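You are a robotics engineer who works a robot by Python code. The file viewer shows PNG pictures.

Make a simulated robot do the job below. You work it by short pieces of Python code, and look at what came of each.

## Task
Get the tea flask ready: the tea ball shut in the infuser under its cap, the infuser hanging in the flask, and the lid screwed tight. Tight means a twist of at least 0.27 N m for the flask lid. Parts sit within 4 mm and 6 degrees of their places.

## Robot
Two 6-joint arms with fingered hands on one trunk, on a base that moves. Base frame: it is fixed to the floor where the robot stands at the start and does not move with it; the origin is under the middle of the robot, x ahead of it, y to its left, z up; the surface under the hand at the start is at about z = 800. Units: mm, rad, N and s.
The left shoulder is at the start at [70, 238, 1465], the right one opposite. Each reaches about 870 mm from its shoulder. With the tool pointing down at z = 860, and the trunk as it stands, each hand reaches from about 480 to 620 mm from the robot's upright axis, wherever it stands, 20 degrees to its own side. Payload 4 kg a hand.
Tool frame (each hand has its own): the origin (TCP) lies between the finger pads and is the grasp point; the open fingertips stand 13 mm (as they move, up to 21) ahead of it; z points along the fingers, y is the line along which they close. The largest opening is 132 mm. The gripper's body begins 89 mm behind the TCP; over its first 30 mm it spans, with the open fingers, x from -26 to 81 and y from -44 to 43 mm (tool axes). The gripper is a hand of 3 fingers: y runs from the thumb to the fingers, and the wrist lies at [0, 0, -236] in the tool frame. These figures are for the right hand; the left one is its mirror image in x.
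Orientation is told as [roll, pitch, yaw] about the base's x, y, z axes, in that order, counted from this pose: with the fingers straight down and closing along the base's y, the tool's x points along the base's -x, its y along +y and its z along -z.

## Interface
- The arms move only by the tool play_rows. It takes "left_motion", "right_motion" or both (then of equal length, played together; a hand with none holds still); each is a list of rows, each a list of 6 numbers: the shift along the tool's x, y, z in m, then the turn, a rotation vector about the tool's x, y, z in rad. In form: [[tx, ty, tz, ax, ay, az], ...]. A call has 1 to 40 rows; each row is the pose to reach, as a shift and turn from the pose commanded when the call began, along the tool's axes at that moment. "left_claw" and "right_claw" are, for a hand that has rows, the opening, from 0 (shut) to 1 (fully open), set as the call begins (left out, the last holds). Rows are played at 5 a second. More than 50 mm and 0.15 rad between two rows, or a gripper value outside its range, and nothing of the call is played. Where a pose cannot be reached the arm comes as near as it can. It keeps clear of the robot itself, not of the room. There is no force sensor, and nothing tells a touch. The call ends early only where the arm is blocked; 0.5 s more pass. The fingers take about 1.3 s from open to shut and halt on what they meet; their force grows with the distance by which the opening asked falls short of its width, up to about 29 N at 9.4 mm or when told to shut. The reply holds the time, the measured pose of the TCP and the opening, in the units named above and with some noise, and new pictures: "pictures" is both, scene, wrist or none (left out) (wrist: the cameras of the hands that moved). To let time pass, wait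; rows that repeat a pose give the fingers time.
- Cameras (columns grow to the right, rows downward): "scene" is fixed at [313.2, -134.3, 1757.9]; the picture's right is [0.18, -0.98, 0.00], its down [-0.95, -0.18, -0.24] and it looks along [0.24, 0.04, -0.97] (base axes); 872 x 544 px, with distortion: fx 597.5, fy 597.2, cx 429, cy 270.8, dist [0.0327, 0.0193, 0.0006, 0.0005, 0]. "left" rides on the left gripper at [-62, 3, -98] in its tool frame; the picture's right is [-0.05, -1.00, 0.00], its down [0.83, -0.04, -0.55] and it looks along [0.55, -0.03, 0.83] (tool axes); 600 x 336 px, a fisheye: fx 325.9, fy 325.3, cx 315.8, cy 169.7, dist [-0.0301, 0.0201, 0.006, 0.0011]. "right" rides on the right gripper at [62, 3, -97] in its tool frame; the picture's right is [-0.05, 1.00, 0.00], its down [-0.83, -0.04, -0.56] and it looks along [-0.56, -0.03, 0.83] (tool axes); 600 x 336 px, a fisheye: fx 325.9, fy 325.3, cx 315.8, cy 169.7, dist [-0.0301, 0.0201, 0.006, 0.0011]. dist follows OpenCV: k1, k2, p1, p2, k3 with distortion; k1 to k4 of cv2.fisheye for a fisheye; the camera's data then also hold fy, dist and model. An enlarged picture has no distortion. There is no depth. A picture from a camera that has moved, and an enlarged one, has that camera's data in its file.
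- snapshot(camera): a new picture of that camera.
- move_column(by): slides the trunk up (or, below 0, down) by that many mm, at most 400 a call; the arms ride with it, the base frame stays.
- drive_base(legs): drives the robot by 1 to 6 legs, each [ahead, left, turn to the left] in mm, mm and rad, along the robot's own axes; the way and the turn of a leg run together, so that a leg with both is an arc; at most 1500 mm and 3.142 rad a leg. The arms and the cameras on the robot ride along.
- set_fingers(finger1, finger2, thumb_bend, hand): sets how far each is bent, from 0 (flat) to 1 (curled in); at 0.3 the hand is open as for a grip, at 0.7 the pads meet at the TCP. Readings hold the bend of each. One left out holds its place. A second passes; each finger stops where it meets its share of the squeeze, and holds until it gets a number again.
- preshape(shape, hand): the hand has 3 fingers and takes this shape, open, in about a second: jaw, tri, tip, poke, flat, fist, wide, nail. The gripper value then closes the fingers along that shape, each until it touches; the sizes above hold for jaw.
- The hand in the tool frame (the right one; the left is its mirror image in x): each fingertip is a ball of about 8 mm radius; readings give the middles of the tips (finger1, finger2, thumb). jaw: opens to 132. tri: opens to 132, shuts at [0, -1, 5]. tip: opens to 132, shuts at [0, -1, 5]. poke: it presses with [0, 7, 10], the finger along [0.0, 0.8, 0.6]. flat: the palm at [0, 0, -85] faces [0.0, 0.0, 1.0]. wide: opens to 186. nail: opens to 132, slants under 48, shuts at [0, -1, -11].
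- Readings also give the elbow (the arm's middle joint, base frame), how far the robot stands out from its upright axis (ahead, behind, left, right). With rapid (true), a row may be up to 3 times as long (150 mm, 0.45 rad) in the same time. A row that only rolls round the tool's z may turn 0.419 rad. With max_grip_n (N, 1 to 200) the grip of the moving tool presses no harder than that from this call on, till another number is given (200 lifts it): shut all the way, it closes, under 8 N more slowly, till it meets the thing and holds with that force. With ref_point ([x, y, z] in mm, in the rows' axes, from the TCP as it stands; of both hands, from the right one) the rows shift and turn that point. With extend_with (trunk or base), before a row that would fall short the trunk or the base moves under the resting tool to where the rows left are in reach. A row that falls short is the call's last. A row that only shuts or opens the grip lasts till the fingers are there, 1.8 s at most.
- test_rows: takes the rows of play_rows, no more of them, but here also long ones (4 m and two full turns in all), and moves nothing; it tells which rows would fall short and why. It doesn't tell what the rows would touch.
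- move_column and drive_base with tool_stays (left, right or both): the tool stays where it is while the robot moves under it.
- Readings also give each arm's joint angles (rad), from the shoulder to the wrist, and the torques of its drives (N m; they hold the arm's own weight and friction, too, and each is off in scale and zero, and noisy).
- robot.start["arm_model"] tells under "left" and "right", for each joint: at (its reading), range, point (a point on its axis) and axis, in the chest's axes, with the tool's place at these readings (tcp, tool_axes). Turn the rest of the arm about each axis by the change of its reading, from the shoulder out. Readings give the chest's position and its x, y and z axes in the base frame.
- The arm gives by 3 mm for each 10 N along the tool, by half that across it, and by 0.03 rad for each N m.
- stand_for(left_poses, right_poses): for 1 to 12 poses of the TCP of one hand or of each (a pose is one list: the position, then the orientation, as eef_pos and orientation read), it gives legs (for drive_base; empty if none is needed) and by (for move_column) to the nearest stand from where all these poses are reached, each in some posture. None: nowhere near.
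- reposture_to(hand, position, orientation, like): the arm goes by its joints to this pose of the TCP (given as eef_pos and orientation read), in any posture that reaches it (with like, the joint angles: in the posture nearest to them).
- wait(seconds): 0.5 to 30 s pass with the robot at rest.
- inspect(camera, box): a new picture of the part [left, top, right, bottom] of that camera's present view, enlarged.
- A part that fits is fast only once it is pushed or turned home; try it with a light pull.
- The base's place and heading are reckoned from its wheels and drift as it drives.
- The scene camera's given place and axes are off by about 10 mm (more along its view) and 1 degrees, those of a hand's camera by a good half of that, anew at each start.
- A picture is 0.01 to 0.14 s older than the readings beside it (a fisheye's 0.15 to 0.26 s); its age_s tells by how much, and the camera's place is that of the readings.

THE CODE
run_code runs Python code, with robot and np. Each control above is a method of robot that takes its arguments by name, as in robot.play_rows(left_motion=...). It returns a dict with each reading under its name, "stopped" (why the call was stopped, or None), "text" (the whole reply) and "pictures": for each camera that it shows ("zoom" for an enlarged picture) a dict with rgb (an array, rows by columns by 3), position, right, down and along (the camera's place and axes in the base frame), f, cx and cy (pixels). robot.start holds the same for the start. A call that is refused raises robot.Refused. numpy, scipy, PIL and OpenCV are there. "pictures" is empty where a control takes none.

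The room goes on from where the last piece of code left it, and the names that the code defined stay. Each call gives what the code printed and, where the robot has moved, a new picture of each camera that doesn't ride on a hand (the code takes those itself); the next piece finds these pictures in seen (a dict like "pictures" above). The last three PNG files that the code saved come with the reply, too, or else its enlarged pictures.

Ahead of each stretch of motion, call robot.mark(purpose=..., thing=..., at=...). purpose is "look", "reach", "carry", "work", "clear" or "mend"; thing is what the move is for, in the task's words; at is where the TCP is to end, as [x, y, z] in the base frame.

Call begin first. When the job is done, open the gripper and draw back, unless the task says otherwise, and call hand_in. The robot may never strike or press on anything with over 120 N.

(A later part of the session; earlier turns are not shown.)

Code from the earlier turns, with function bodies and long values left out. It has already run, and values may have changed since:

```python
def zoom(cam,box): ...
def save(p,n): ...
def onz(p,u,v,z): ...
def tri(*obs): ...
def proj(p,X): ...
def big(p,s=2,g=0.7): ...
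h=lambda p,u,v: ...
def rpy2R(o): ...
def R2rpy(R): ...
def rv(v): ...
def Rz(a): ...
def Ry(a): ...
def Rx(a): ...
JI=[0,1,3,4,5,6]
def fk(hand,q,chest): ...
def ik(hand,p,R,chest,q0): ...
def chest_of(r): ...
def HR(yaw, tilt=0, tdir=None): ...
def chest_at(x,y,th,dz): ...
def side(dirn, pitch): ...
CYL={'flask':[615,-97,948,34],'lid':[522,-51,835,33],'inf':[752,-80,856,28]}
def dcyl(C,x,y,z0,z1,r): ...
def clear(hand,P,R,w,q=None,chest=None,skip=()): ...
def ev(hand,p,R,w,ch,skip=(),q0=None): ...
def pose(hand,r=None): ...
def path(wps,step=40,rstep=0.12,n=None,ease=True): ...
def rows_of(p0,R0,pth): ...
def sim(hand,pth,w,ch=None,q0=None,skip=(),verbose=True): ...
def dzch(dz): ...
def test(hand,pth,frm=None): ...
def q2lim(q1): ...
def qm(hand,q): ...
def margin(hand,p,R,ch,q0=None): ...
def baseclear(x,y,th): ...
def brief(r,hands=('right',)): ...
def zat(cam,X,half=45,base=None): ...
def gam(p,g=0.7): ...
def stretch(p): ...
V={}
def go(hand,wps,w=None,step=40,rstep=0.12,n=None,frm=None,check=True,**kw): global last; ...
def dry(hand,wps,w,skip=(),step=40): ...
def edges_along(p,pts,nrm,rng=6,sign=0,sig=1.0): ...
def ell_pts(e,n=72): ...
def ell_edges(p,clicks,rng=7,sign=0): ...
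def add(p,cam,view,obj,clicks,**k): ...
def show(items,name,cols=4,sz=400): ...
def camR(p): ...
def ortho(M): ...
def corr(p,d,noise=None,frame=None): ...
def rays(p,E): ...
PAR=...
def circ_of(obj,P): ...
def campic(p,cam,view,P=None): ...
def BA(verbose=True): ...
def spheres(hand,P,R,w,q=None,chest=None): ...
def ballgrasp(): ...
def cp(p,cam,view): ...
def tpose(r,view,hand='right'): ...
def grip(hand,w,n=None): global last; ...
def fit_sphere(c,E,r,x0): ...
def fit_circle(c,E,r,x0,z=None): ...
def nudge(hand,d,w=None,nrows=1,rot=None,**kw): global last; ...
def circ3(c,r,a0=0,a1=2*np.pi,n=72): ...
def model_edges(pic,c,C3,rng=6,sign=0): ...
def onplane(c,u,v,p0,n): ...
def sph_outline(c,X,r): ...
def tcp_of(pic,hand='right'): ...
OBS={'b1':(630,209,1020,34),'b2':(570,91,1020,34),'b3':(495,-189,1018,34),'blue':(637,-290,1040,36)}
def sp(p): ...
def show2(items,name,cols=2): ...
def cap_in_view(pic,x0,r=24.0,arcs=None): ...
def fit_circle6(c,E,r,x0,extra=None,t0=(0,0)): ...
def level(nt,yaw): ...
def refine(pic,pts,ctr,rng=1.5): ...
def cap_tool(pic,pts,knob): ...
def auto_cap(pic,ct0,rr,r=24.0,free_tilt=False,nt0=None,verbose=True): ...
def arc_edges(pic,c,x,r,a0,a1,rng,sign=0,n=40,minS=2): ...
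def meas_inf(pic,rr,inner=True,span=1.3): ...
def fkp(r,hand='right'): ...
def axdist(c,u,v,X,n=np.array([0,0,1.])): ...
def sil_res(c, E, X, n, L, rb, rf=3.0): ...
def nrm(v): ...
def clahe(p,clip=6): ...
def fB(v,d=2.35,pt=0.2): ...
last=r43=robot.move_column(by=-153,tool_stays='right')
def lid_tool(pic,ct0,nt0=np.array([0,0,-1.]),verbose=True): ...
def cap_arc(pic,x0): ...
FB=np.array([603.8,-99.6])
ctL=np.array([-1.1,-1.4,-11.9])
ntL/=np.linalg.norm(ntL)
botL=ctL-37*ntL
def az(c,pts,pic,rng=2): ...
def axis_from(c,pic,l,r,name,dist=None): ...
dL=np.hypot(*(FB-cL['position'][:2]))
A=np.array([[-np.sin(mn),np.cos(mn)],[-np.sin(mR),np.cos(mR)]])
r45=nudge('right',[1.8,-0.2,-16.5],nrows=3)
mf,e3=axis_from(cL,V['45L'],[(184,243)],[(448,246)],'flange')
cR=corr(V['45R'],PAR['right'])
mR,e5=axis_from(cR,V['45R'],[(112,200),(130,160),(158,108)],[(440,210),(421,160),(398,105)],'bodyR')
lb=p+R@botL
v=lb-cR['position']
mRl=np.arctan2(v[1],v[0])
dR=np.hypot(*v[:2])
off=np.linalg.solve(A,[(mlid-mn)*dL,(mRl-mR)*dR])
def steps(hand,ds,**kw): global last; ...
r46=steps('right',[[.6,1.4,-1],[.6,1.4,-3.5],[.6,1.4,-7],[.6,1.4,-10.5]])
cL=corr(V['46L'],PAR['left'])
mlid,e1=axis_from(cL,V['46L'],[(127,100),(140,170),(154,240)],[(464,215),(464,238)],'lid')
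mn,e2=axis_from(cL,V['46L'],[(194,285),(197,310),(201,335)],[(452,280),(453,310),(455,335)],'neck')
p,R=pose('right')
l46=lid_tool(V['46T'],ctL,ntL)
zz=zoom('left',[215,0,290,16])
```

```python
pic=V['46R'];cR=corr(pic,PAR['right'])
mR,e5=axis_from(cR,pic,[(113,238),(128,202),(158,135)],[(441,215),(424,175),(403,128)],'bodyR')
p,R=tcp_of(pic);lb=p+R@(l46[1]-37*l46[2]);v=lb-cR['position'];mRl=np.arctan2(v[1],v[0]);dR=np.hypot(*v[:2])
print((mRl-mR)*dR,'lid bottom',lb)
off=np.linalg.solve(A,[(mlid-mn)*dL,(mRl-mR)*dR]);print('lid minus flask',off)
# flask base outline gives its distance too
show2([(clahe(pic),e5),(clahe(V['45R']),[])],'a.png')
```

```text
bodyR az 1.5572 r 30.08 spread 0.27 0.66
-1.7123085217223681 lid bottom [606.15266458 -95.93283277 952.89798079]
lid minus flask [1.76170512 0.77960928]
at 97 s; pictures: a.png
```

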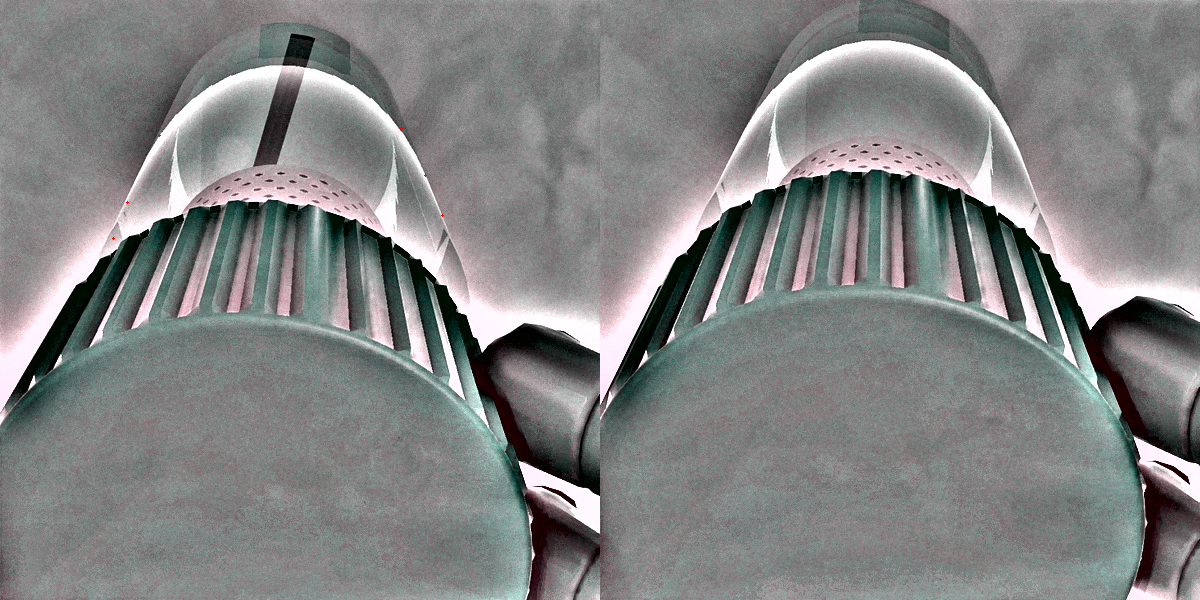

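```python
its=[]
def lat(pic,cam,fl_l,fl_r,b_l,b_r,ctr):
    c=corr(pic,PAR[cam]);d=np.hypot(*(np.array(ctr)-c['position'][:2]))
    m1,e1=axis_from(c,pic,fl_l,fl_r,'  flange',d);m2,e2=axis_from(c,pic,b_l,b_r,'  body',d);its.append((clahe(pic),np.vstack([e1,e2])))
    print('left dir',np.round([-np.sin(m2),np.cos(m2)],2),'offset',round((m1-m2)*d,2))
def tang(pic,cam,X,r):
    c=corr(pic,PAR[cam]);v=np.array(X)[:2]-c['position'][:2];a=np.arctan2(v[1],v[0]);h_=np.arccos(r/np.linalg.norm(v))
    return [tuple(proj(c,[X[0]+r*np.cos(a+np.pi+s*h_),X[1]+r*np.sin(a+np.pi+s*h_),X[2]])[0].round()) for s in(-1,1)]
for k,ctr in(('38',(607,-97.4)),('43fl',(604,-99.6))):
    print(k,[tang(V[k],'right',[*ctr,z],r) for z,r in((953,27.2),(925,31.7),(900,31.7),(880,31.7))])
save(np.vstack([np.hstack([clahe(V['38'])['rgb'],clahe(V['43fl'])['rgb']]),np.hstack([clahe(V['44R'])['rgb'],clahe(V['41fl'])['rgb']])]),'a.png')
```

```text
38 [[(np.float64(405.0), np.float64(237.0)), (np.float64(148.0), np.float64(276.0))], [(np.float64(389.0), np.float64(166.0)), (np.float64(142.0), np.float64(204.0))], [(np.float64(368.0), np.float64(134.0)), (np.float64(153.0), np.float64(167.0))], [(np.float64(355.0), np.float64(114.0)), (np.float64(159.0), np.float64(144.0))]]
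43fl [[(np.float64(470.0), np.float64(281.0)), (np.float64(107.0), np.float64(289.0))], [(np.float64(478.0), np.float64(172.0)), (np.float64(97.0), np.float64(181.0))], [(np.float64(461.0), np.float64(104.0)), (np.float64(112.0), np.float64(113.0))], [(np.float64(450.0), np.float64(57.0)), (np.float64(121.0), np.float64(66.0))]]
at 97 s; pictures: a.png
```

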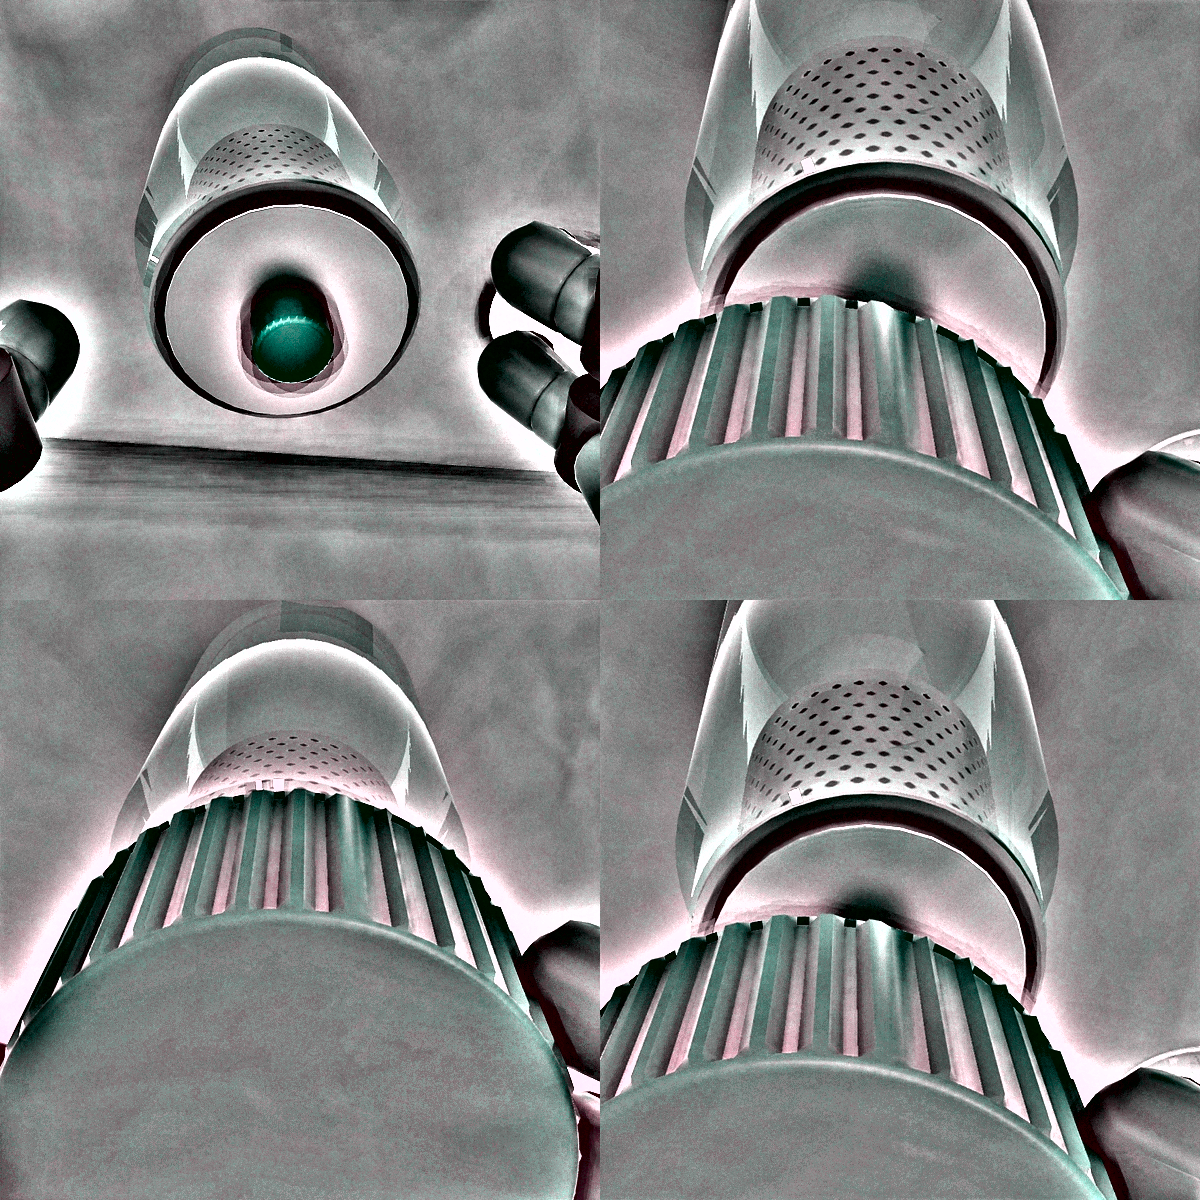

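```python
its=[]
lat(V['38'],'right',[(154,280)],[(408,243)],[(141,205),(150,175)],[(388,168),(370,137)],(607,-97.4))
lat(V['43fl'],'right',[(103,288)],[(465,283)],[(91,180),(108,100)],[(472,175),(452,95)],(604,-99.6))
lat(V['43fl'],'right',[(153,185)],[(408,178)],[(91,180),(108,100)],[(472,175),(452,95)],(604,-99.6))
show2(its,'a.png',3)
```

```text
flange az 0.2301 r 26.26 spread 0.0 0.0
  body az 0.2112 r 31.58 spread 0.29 0.2
left dir [-0.21  0.98] offset 1.24
  flange az 1.1749 r 27.20 spread 0.0 0.0
  body az 1.1712 r 31.96 spread 0.06 0.03
left dir [-0.92  0.39] offset 0.37
  flange az 1.1719 r 22.08 spread 0.0 0.0
  body az 1.1712 r 31.96 spread 0.06 0.03
left dir [-0.92  0.39] offset 0.08
at 97 s; pictures: a.png
```

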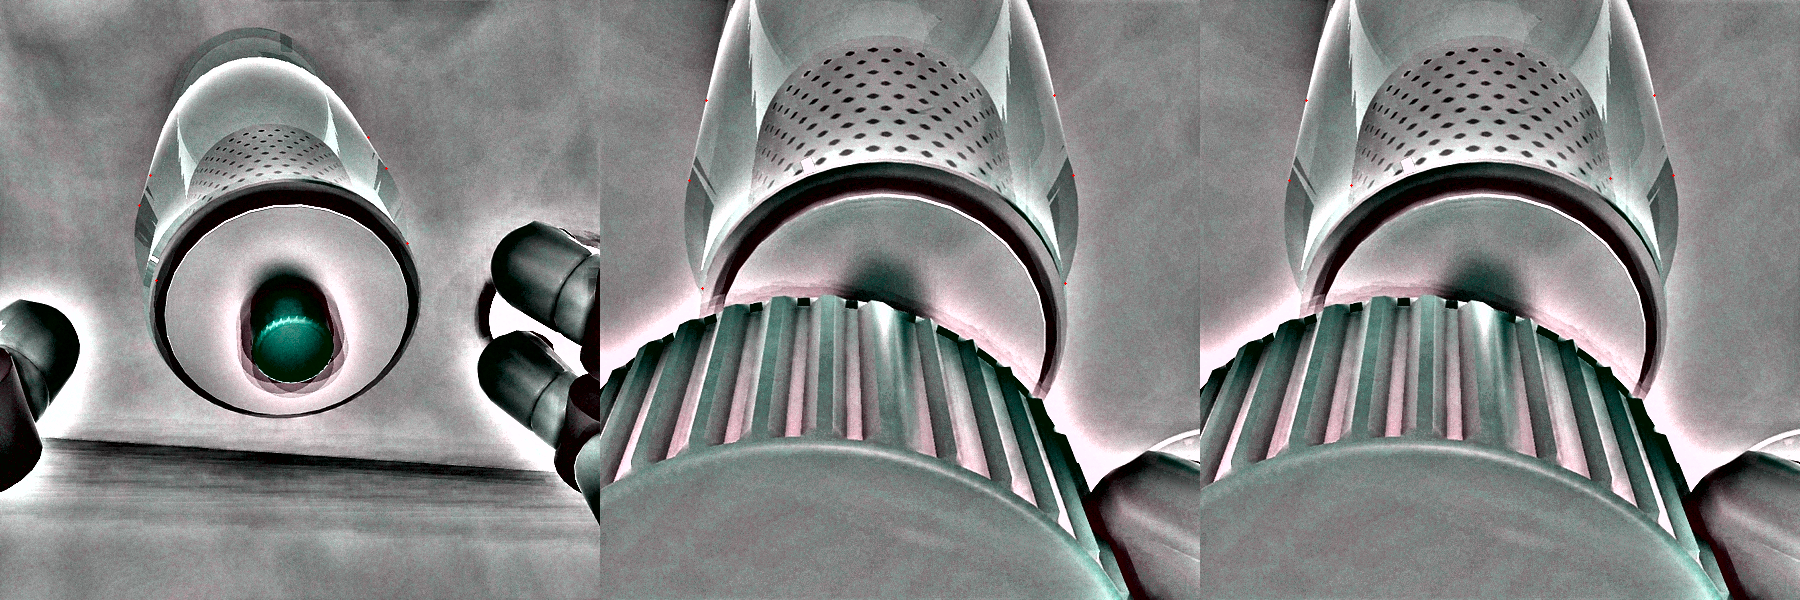

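```python
r47=steps('right',[[0,0,2.5],[-0.5,0,4.0],[-1.0,0,4.2]])
V['47L']=zoom('left',[180,0,320,40]);V['47R']=zat('right',np.r_[FB,935],42)
p,R=pose('right');V['47T']=zat('right',p,52);l47=lid_tool(V['47T'],l46[1],l46[2])
def sil_auto(pic,cam,X,r,zs,rng=2.5,sides=(-1,1)):
    c=corr(pic,PAR[cam]);X=np.array(X,float)[:2];d=np.hypot(*(X-c['position'][:2]));q=sp(pic);Es=[]
    for rg in(rng,0.8):
        out=[];Es=[]
        for s_i,s in enumerate((0,1)):
            P=np.array([tang(pic,cam,[*X,z],r)[s] for z in zs[s]],float);T=P[-1]-P[0];N=np.array([T[1],-T[0]])/np.linalg.norm(T)
            sc=c['f']/np.linalg.norm(np.r_[X,np.mean(zs[s])]-c['position'])
            E,st_=edges_along(q,P,np.tile(N,(len(P),1)),rg*sc);D=rays(c,E)[1];out.append(np.median(np.arctan2(D[:,1],D[:,0])));Es.append(E)
        m=np.mean(out);X=c['position'][:2]+d*np.array([np.cos(m),np.sin(m)]);r=d*np.sin(abs(out[0]-out[1])/2)
    return m,r,np.vstack(Es)
save(np.hstack([stretch(V['47L']),clahe(V['47R'])['rgb']]),'a.png')
```

```text
t 97.7 stopped None base [-61.4, -150.0, 0.169] chest [-61.1, -148.6, 1311.1]
right [604.1, -100.5, 978.3] [-0.008, -0.003, 1.651] w 55.5 q [1.089, -0.297, 0.0, 0.621, -0.14, -1.717, -2.808] tq [15.88, -3.79, 0.01, 4.81, -0.15, -0.1, -0.01] tips [[12.0, 31.3, 3.5], [-11.6, 34.6, 4.8], [0.0, -39.4, 4.0]] bend [0.56, 0.55, 0.52]
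lid [607.1 -97.3 990.6] tilt [0.021 0.016] res 0.07 tool [ -0.94  -2.16 -12.68] [ 0.021 -0.022 -1.   ]
at 98 s; pictures: scene, a.png
```

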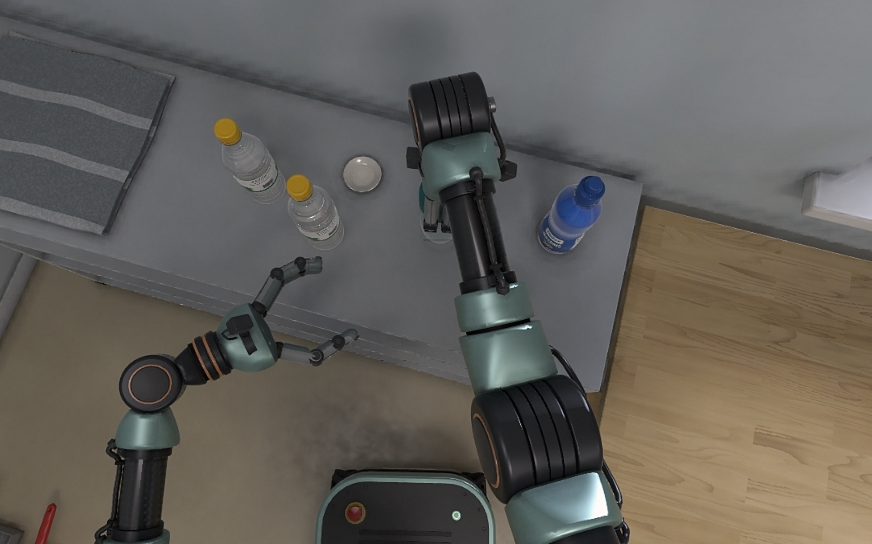

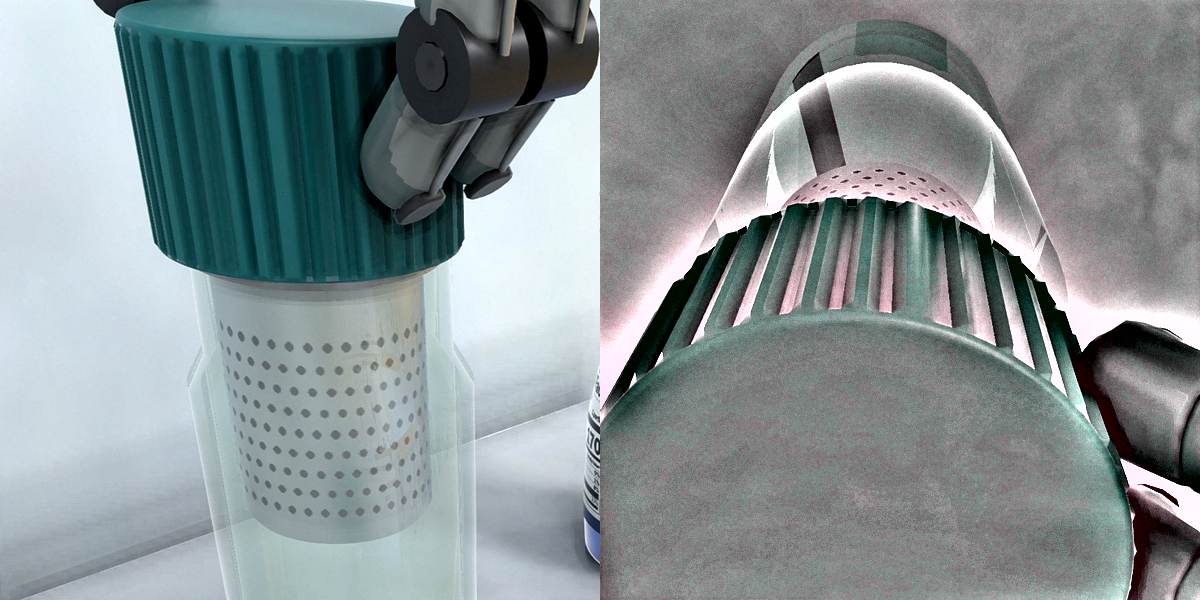

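```python
def offsets(tag,l,lidz=(960,975),show_=True):
    pL_=V[tag+'L'];pR_=V[tag+'R'];cL=corr(pL_,PAR['left']);cR=corr(pR_,PAR['right'])
    # left view: work in its own rough frame
    XL=cL['position'][:2]+dL*np.array([np.cos(-0.688),np.sin(-0.688)])
    mn,rn,e1=sil_auto(pL_,'left',XL,27.9,[np.linspace(933,944,6)]*2)
    ml,rl,e2=sil_auto(pL_,'left',XL,32.9,[np.linspace(*lidz,6),np.linspace(lidz[0]-3,lidz[0]+3,6)])
    mR,rR,e3=sil_auto(pR_,'right',FB+[0.5,1],31.5,[np.linspace(850,900,12)]*2)
    p,R=tcp_of(pR_);lb=p+R@(l[1]-37*l[2]);v=lb-cR['position'];o1=(ml-mn)*dL;o2=(np.arctan2(v[1],v[0])-mR)*np.hypot(*v[:2])
    A=np.array([[-np.sin(mn),np.cos(mn)],[-np.sin(mR),np.cos(mR)]]);off=np.linalg.solve(A,[o1,o2])
    print(tag,'neck az %.4f r %.1f lid r %.1f body r %.1f'%(mn,rn,rl,rR),'lateral',round(o1,2),round(o2,2),'lid-flask',off.round(2))
    return [(sp(pL_),np.vstack([e1,e2])),(clahe(pR_),e3)]
it=offsets('45',(None,ctL,ntL),(965,980))+offsets('46',l46)+offsets('47',l47)
show2(it,'a.png',2)
```

```text
45 neck az -0.6910 r 27.8 lid r 32.8 body r 31.7 lateral -1.0 -0.04 lid-flask [-0.01 -1.29]
46 neck az -0.6879 r 27.8 lid r 32.8 body r 30.9 lateral 1.6 -1.52 lid-flask [1.53 0.82]
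47 neck az -0.6874 r 27.8 lid r 32.9 body r 31.1 lateral 1.47 -1.28 lid-flask [1.3  0.84]
at 98 s; pictures: a.png
```

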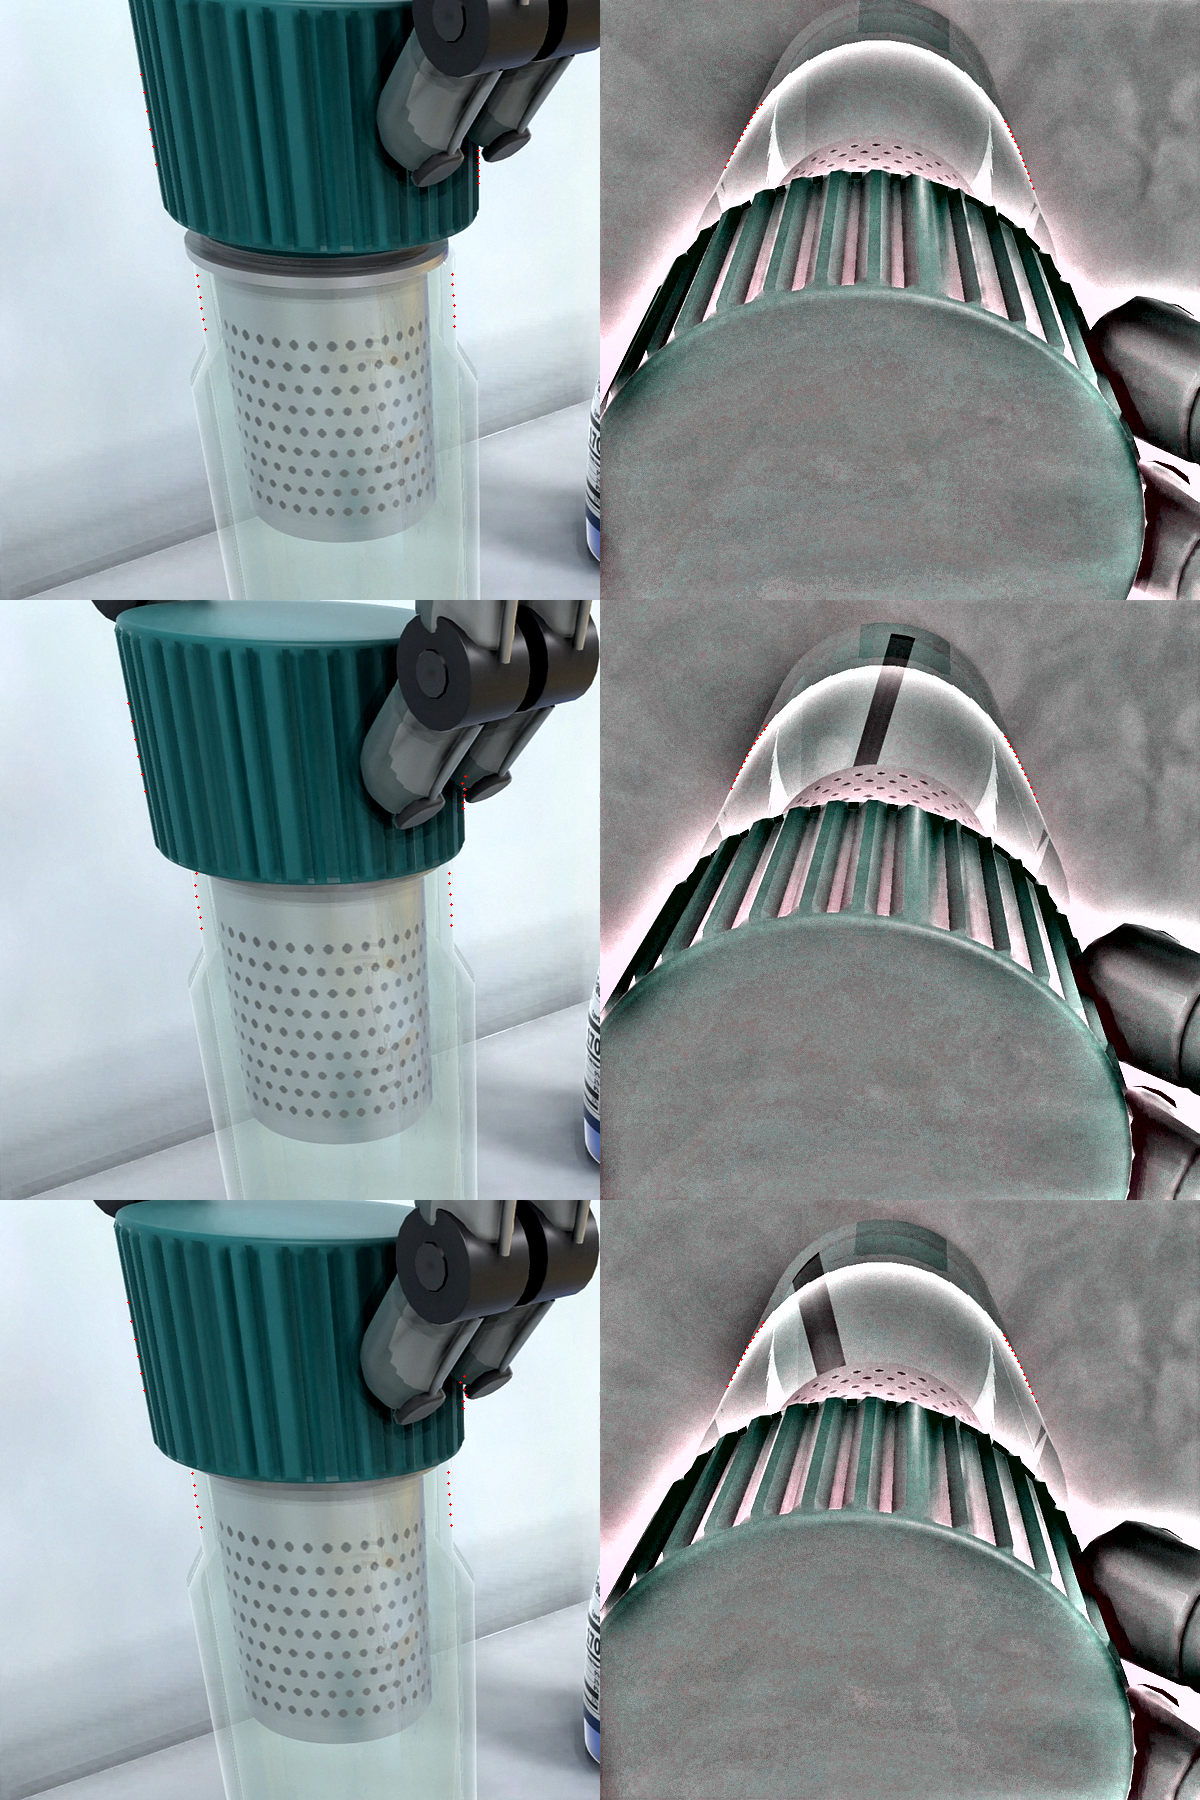

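```python
def move_about(hand,pivot_tool,seq,**kw):
    # seq: list of (shift in base, rotvec in base) applied about a point fixed in the tool
    global last
    p,R=pose(hand);piv=R@np.array(pivot_tool,float);rows=[]
    for d,w in seq:
        Q=rv(w);t=np.array(d,float)+piv-Q@piv;rows.append([*(R.T@t/1000).tolist(),*(R.T@np.array(w,float)).tolist()])
    last=robot.play_rows(**{hand+'_motion':rows},**kw);brief(last,(hand,));return last
bl=l47[1]-37*l47[2]
r48=move_about('right',bl,[([0,0,2.2],[0,0,0]),([-0.6,-0.1,3.0],[-0.01,-0.008,0]),([-1.0,-0.2,3.0],[-0.02,-0.015,0])])
def look(tag,l0,lidz=(960,975)):
    V[tag+'L']=zoom('left',[180,0,320,40]);V[tag+'R']=zat('right',np.r_[FB,935],42)
    p,R=pose('right');V[tag+'T']=zat('right',p,52);l=lid_tool(V[tag+'T'],l0[1],l0[2]);show2(offsets(tag,l,lidz),'a.png');return l
l48=look('48',l47)
```

```text
t 98.6 stopped None base [-61.4, -150.0, 0.169] chest [-60.7, -148.4, 1311.1]
right [602.2, -99.6, 978.7] [-0.016, 0.021, 1.65] w 55.4 q [1.073, -0.309, 0.0, 0.651, -0.173, -1.731, -2.806] tq [18.72, -4.11, -0.04, 6.3, -0.11, -0.1, 0.01] tips [[11.6, 33.4, 4.5], [-11.6, 34.6, 4.8], [0.3, -38.6, 4.3]] bend [0.55, 0.54, 0.52]
lid [ 603.7 -100.   990.6] tilt [-0.005 -0.001] res 0.14 tool [ -0.81  -1.61 -12.38] [ 0.016 -0.012 -1.   ]
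48 neck az -0.6882 r 27.9 lid r 33.0 body r 32.6 lateral -0.42 0.28 lid-flask [-0.3 -0.3]
at 99 s; pictures: scene, a.png
```

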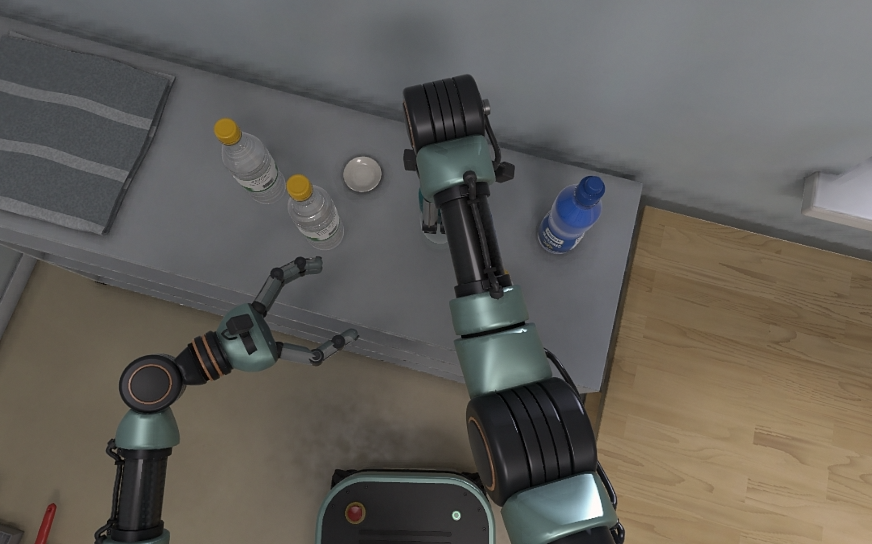

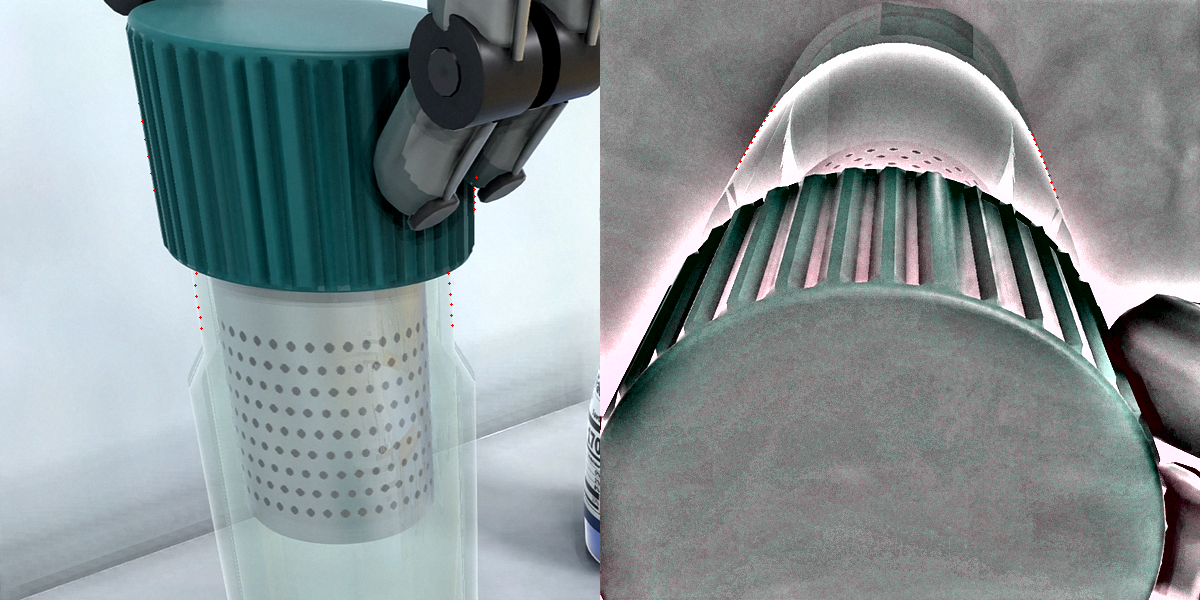

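```python
r49=steps('right',[[0.1,0.3,-2],[0.1,0.3,-4],[0.1,0.3,-6]])
l49=look('49',l48,(955,970));print(fkp(r48),fkp(r49))
```

```text
t 99.5 stopped None base [-61.4, -150.0, 0.169] chest [-59.9, -147.7, 1311.6]
right [601.9, -99.9, 971.2] [-0.016, 0.021, 1.65] w 55.4 q [1.072, -0.309, 0.0, 0.634, -0.173, -1.712, -2.803] tq [18.41, -3.02, -0.08, 6.06, 0.04, 0.02, -0.03] tips [[11.6, 33.4, 4.5], [-11.6, 34.6, 4.8], [0.3, -38.6, 4.3]] bend [0.55, 0.54, 0.52]
lid [603.3 -98.4 984. ] tilt [-0.004 -0.008] res 0.1 tool [ -0.84  -1.44 -12.33] [ 0.016 -0.007 -1.   ]
49 neck az -0.6871 r 28.1 lid r 33.0 body r 32.0 lateral -0.31 0.73 lid-flask [-0.72  0.19]
[597.8 -99.  980.7] [598.8 -97.3 975.2]
at 100 s; pictures: scene, a.png
```

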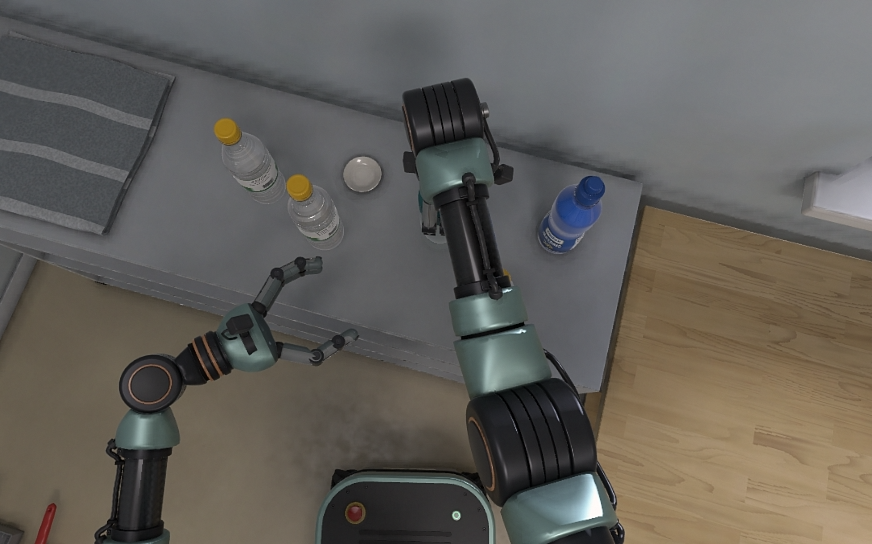

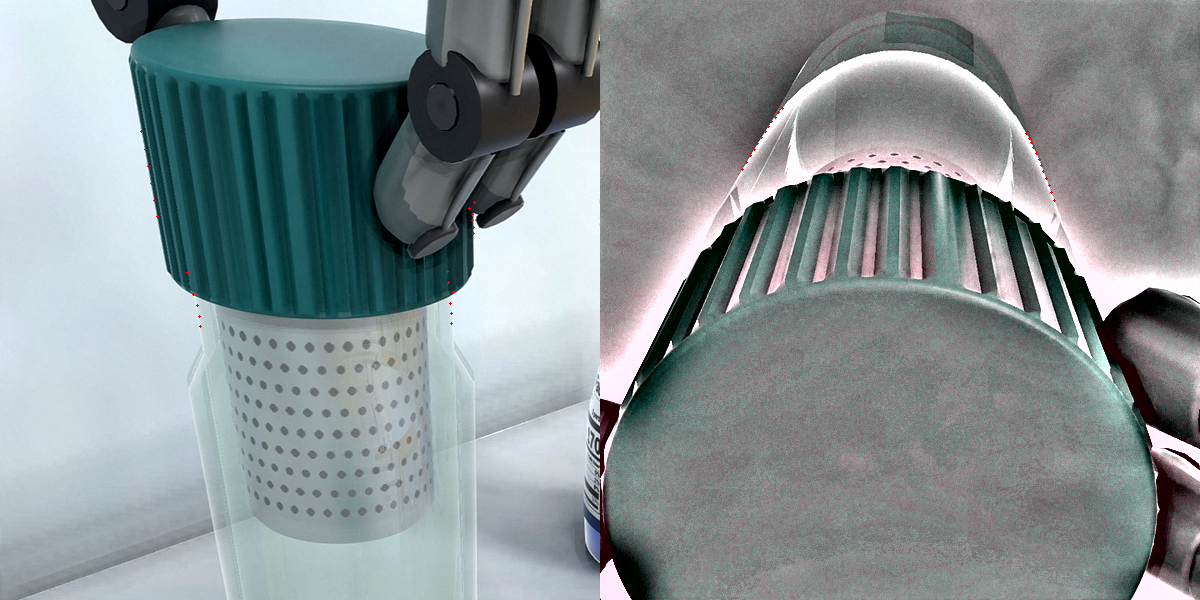

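```python
r50=steps('right',[[0.2,0,-2.3],[0.4,0,-4.7],[0.4,0,-7]])
l50=look('50',l49,(950,965));print(fkp(r49),fkp(r50))
```

```text
t 100.5 stopped None base [-61.4, -150.0, 0.169] chest [-60.4, -147.8, 1311.7]
right [603.1, -100.0, 965.2] [-0.016, 0.021, 1.65] w 55.4 q [1.075, -0.305, 0.0, 0.607, -0.169, -1.691, -2.801] tq [18.27, -3.08, 0.05, 5.2, 0.1, -0.07, 0.0] tips [[11.6, 33.4, 4.5], [-11.6, 34.6, 4.8], [0.3, -38.6, 4.3]] bend [0.55, 0.54, 0.52]
lid [603.5 -98.1 978.6] tilt [ 0.006 -0.007] res 0.05 tool [ -0.9   -1.38 -12.23] [ 0.026 -0.007 -1.   ]
50 neck az -0.6876 r 29.0 lid r 32.9 body r 31.7 lateral 0.22 0.75 lid-flask [-0.69  0.85]
[598.8 -97.3 975.2] [598.8 -98.3 968.5]
at 100 s; pictures: scene, a.png
```

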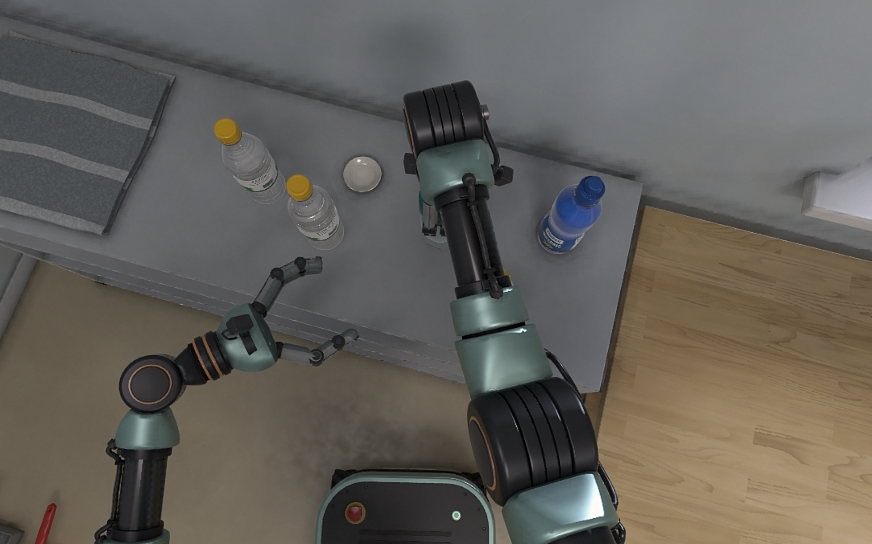

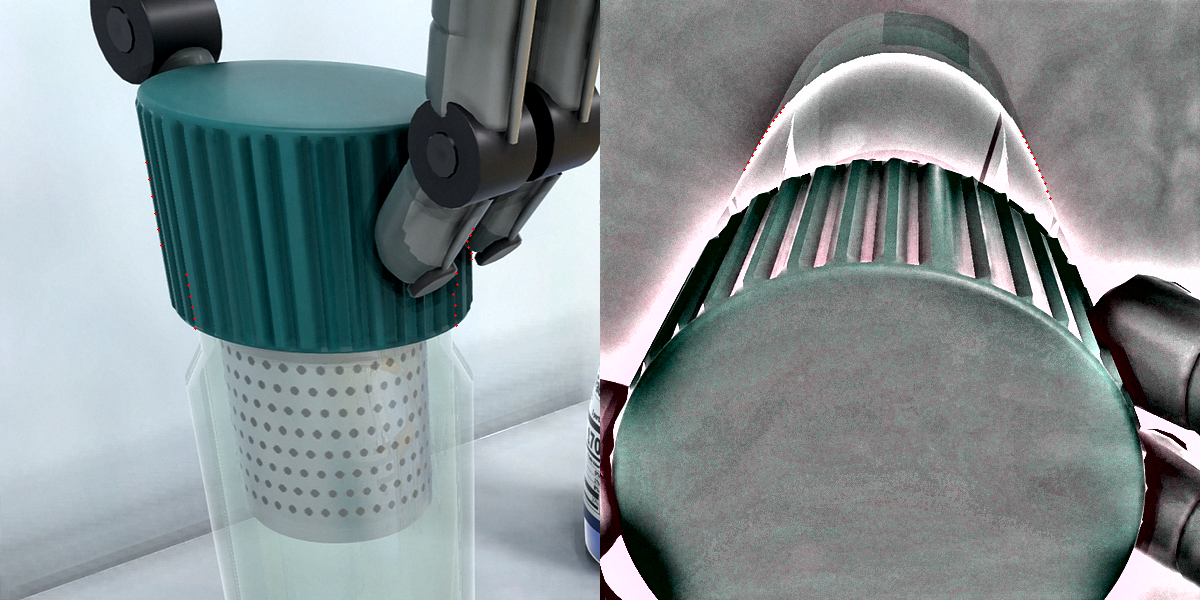

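```python
r51=steps('right',[[0.1,0,-2.5],[0.1,0,-5]])
V['51L']=zoom('left',[180,0,320,40]);p,R=pose('right');V['51T']=zat('right',p,52);l51=lid_tool(V['51T'],l50[1],l50[2]);print(fkp(r50),fkp(r51))
save(np.hstack([stretch(V['50L']),stretch(V['51L'])]),'a.png')
```

```text
t 101.2 stopped None base [-61.4, -150.0, 0.169] chest [-61.7, -149.3, 1311.8]
right [602.9, -99.3, 965.4] [-0.018, 0.019, 1.65] w 55.4 q [1.082, -0.304, 0.0, 0.592, -0.166, -1.679, -2.801] tq [13.76, -2.79, 0.01, 2.69, 0.2, -0.09, 0.07] tips [[11.6, 30.9, 5.1], [-11.6, 34.6, 4.8], [0.3, -38.6, 4.3]] bend [0.55, 0.54, 0.52]
lid [605.9 -98.3 978.7] tilt [ 0.007 -0.007] res 0.06 tool [ -0.85  -1.63 -12.93] [ 0.026 -0.01  -1.   ]
[598.8 -98.3 968.5] [599.4 -99.1 968.5]
at 101 s; pictures: scene, a.png
```

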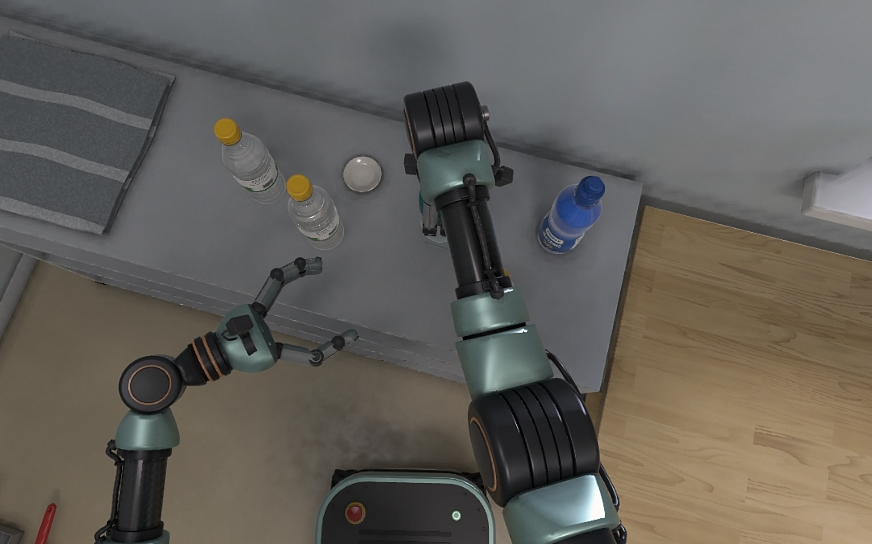

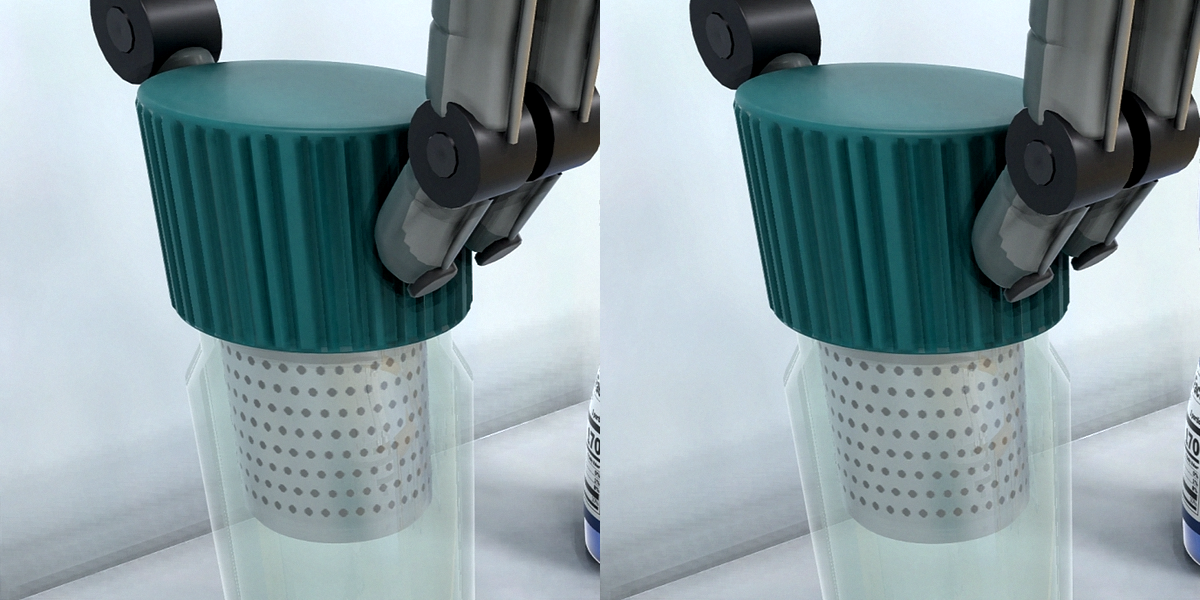

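```python
FB=np.array([604.2,-98.8]);CYL['flask']=[*FB,932,32];CYL['neck']=[*FB,979,33];CYL.pop('lid',None)
OBS={k:(v[0]-2.5,v[1]-2,v[2],v[3]) for k,v in OBS.items()}
Rh=side(2.35,0.2);Gh=np.r_[FB,847]-Rh@[0,-0.6,5.5];print(Gh)
wpL=[([480,-15,905],side(2.27,0.2)),([535,-48,868],side(2.31,0.2)),(Gh-Rh@[0,0,35],Rh),(Gh,Rh)]
pth=path([pose('left')]+[(np.array(p,float),R) for p,R in wpL],step=25);q=np.array(last['left_joint angles']);ch=chest_of(last)
for p,R in pth:
    q,e=ik('left',p,R,ch,q);d=clear('left',p,R,90,q,ch);ks=sorted(d,key=d.get)[:3];print(p.round(),q[JI].round(2),round(e,1),np.round(qm('left',q)[0],2),[(k,d[k]) for k in ks])
print(test('left',pth))
pR,RR_=pose('right');CL,rL=spheres('left',Gh,Rh,58)
def hh(w,dz):
    m=99
    for a in np.arange(0,6.28,0.1):
        C,r=spheres('right',np.r_[FB,965+dz],HR(a),w);m=min(m,(np.linalg.norm(C[:,None]-CL[None],axis=2)-r[:,None]-rL[None]).min())
    return round(m,1)
print('hand to hand',hh(55,0),hh(55,-7),hh(80,-7))
```

```text
[600.83900321 -94.54327026 848.09268132]
[440.  20. 945.] [-0.01  0.14  1.67  1.44 -1.07  0.21] 0.0 0.6 [('b2', 50), ('table', 125), ('neck', 147)]
[450.  11. 934.] [ 0.01  0.1   1.61  1.41 -1.07  0.17] 0.0 0.52 [('b2', 44), ('table', 114), ('neck', 134)]
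[463.  -2. 920.] [ 0.05  0.05  1.53  1.39 -1.06  0.12] 0.0 0.43 [('b2', 39), ('table', 100), ('neck', 116)]
[478. -13. 907.] [ 0.09  0.01  1.45  1.37 -1.05  0.07] 0.0 0.34 [('b2', 30), ('table', 87), ('neck', 99)]
[493. -24. 894.] [ 0.13 -0.02  1.35  1.36 -1.02  0.02] 0.0 0.27 [('b2', 24), ('table', 74), ('neck', 82)]
[510. -34. 882.] [ 0.18 -0.05  1.25  1.37 -0.99 -0.04] 0.0 0.21 [('b2', 20), ('table', 62), ('neck', 65)]
[527. -44. 872.] [ 0.24 -0.08  1.13  1.38 -0.95 -0.1 ] 0.0 0.16 [('b2', 20), ('neck', 50), ('flask', 51)]
[546. -54. 864.] [ 0.31 -0.1   1.01  1.4  -0.91 -0.16] 0.0 0.12 [('b2', 23), ('table', 35), ('neck', 36)]
[566. -64. 858.] [ 0.38 -0.13  0.88  1.44 -0.86 -0.23] 0.0 0.11 [('neck', 26), ('b2', 27), ('flask', 27)]
[584. -76. 853.] [ 0.47 -0.15  0.71  1.5  -0.82 -0.33] 0.0 0.12 [('neck', 16), ('flask', 17), ('b2', 24)]
[596. -88. 849.] [ 0.56 -0.17  0.55  1.57 -0.8  -0.43] 0.0 0.13 [('neck', 11), ('flask', 12), ('table', 20)]
[601. -95. 848.] [ 0.61 -0.17  0.46  1.62 -0.79 -0.5 ] 0.0 0.14 [('neck', 11), ('flask', 12), ('table', 19)]
every row is in reach
hand to hand 34.4 31.4 20.6
at 101 s; pictures: scene
```

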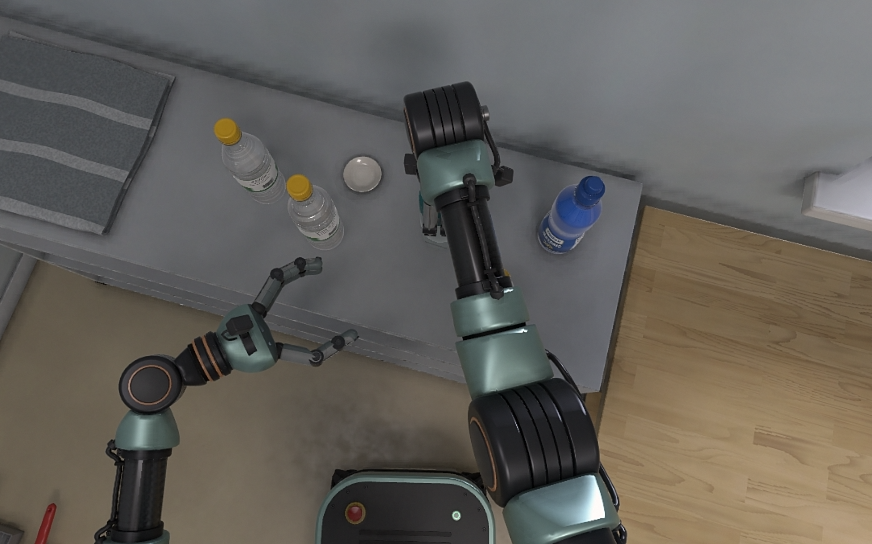

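```python
robot.mark(purpose='reach',thing='flask',at=Gh.tolist())
r52=go('left',wpL,step=25);brief(last)
L52=robot.snapshot(camera='left')['pictures']['left']
V['52L']=zoom('left',[150,0,480,260])
save(big(L52),'a.png');save(np.hstack([stretch(V['52L']),clahe(V['52L'])['rgb']]),'b.png')
```

```text
t 104.1 stopped None base [-61.4, -150.0, 0.169] chest [-60.7, -150.5, 1310.5]
left [600.4, -95.7, 847.7] [0.017, -1.369, -0.809] w 90.7 q [0.557, -0.175, 0.0, 0.555, 1.569, -0.791, -0.438] tq [13.82, -2.3, -0.19, 5.86, 0.77, -0.22, -0.06] tips [[-11.7, 53.7, 4.3], [12.4, 53.9, 4.4], [0.9, -54.8, 3.9]] bend [0.42, 0.42, 0.43]
t 104.1 stopped None base [-61.4, -150.0, 0.169] chest [-60.7, -150.5, 1310.5]
right [602.8, -99.3, 965.3] [-0.018, 0.019, 1.65] w 55.4 q [1.077, -0.305, 0.0, 0.6, -0.168, -1.682, -2.801] tq [12.84, -3.55, -0.03, 3.33, 0.14, -0.05, 0.02] tips [[11.6, 30.9, 5.1], [-11.6, 34.6, 4.8], [0.3, -38.6, 4.3]] bend [0.55, 0.54, 0.52]
at 104 s; pictures: scene, a.png, b.png
```

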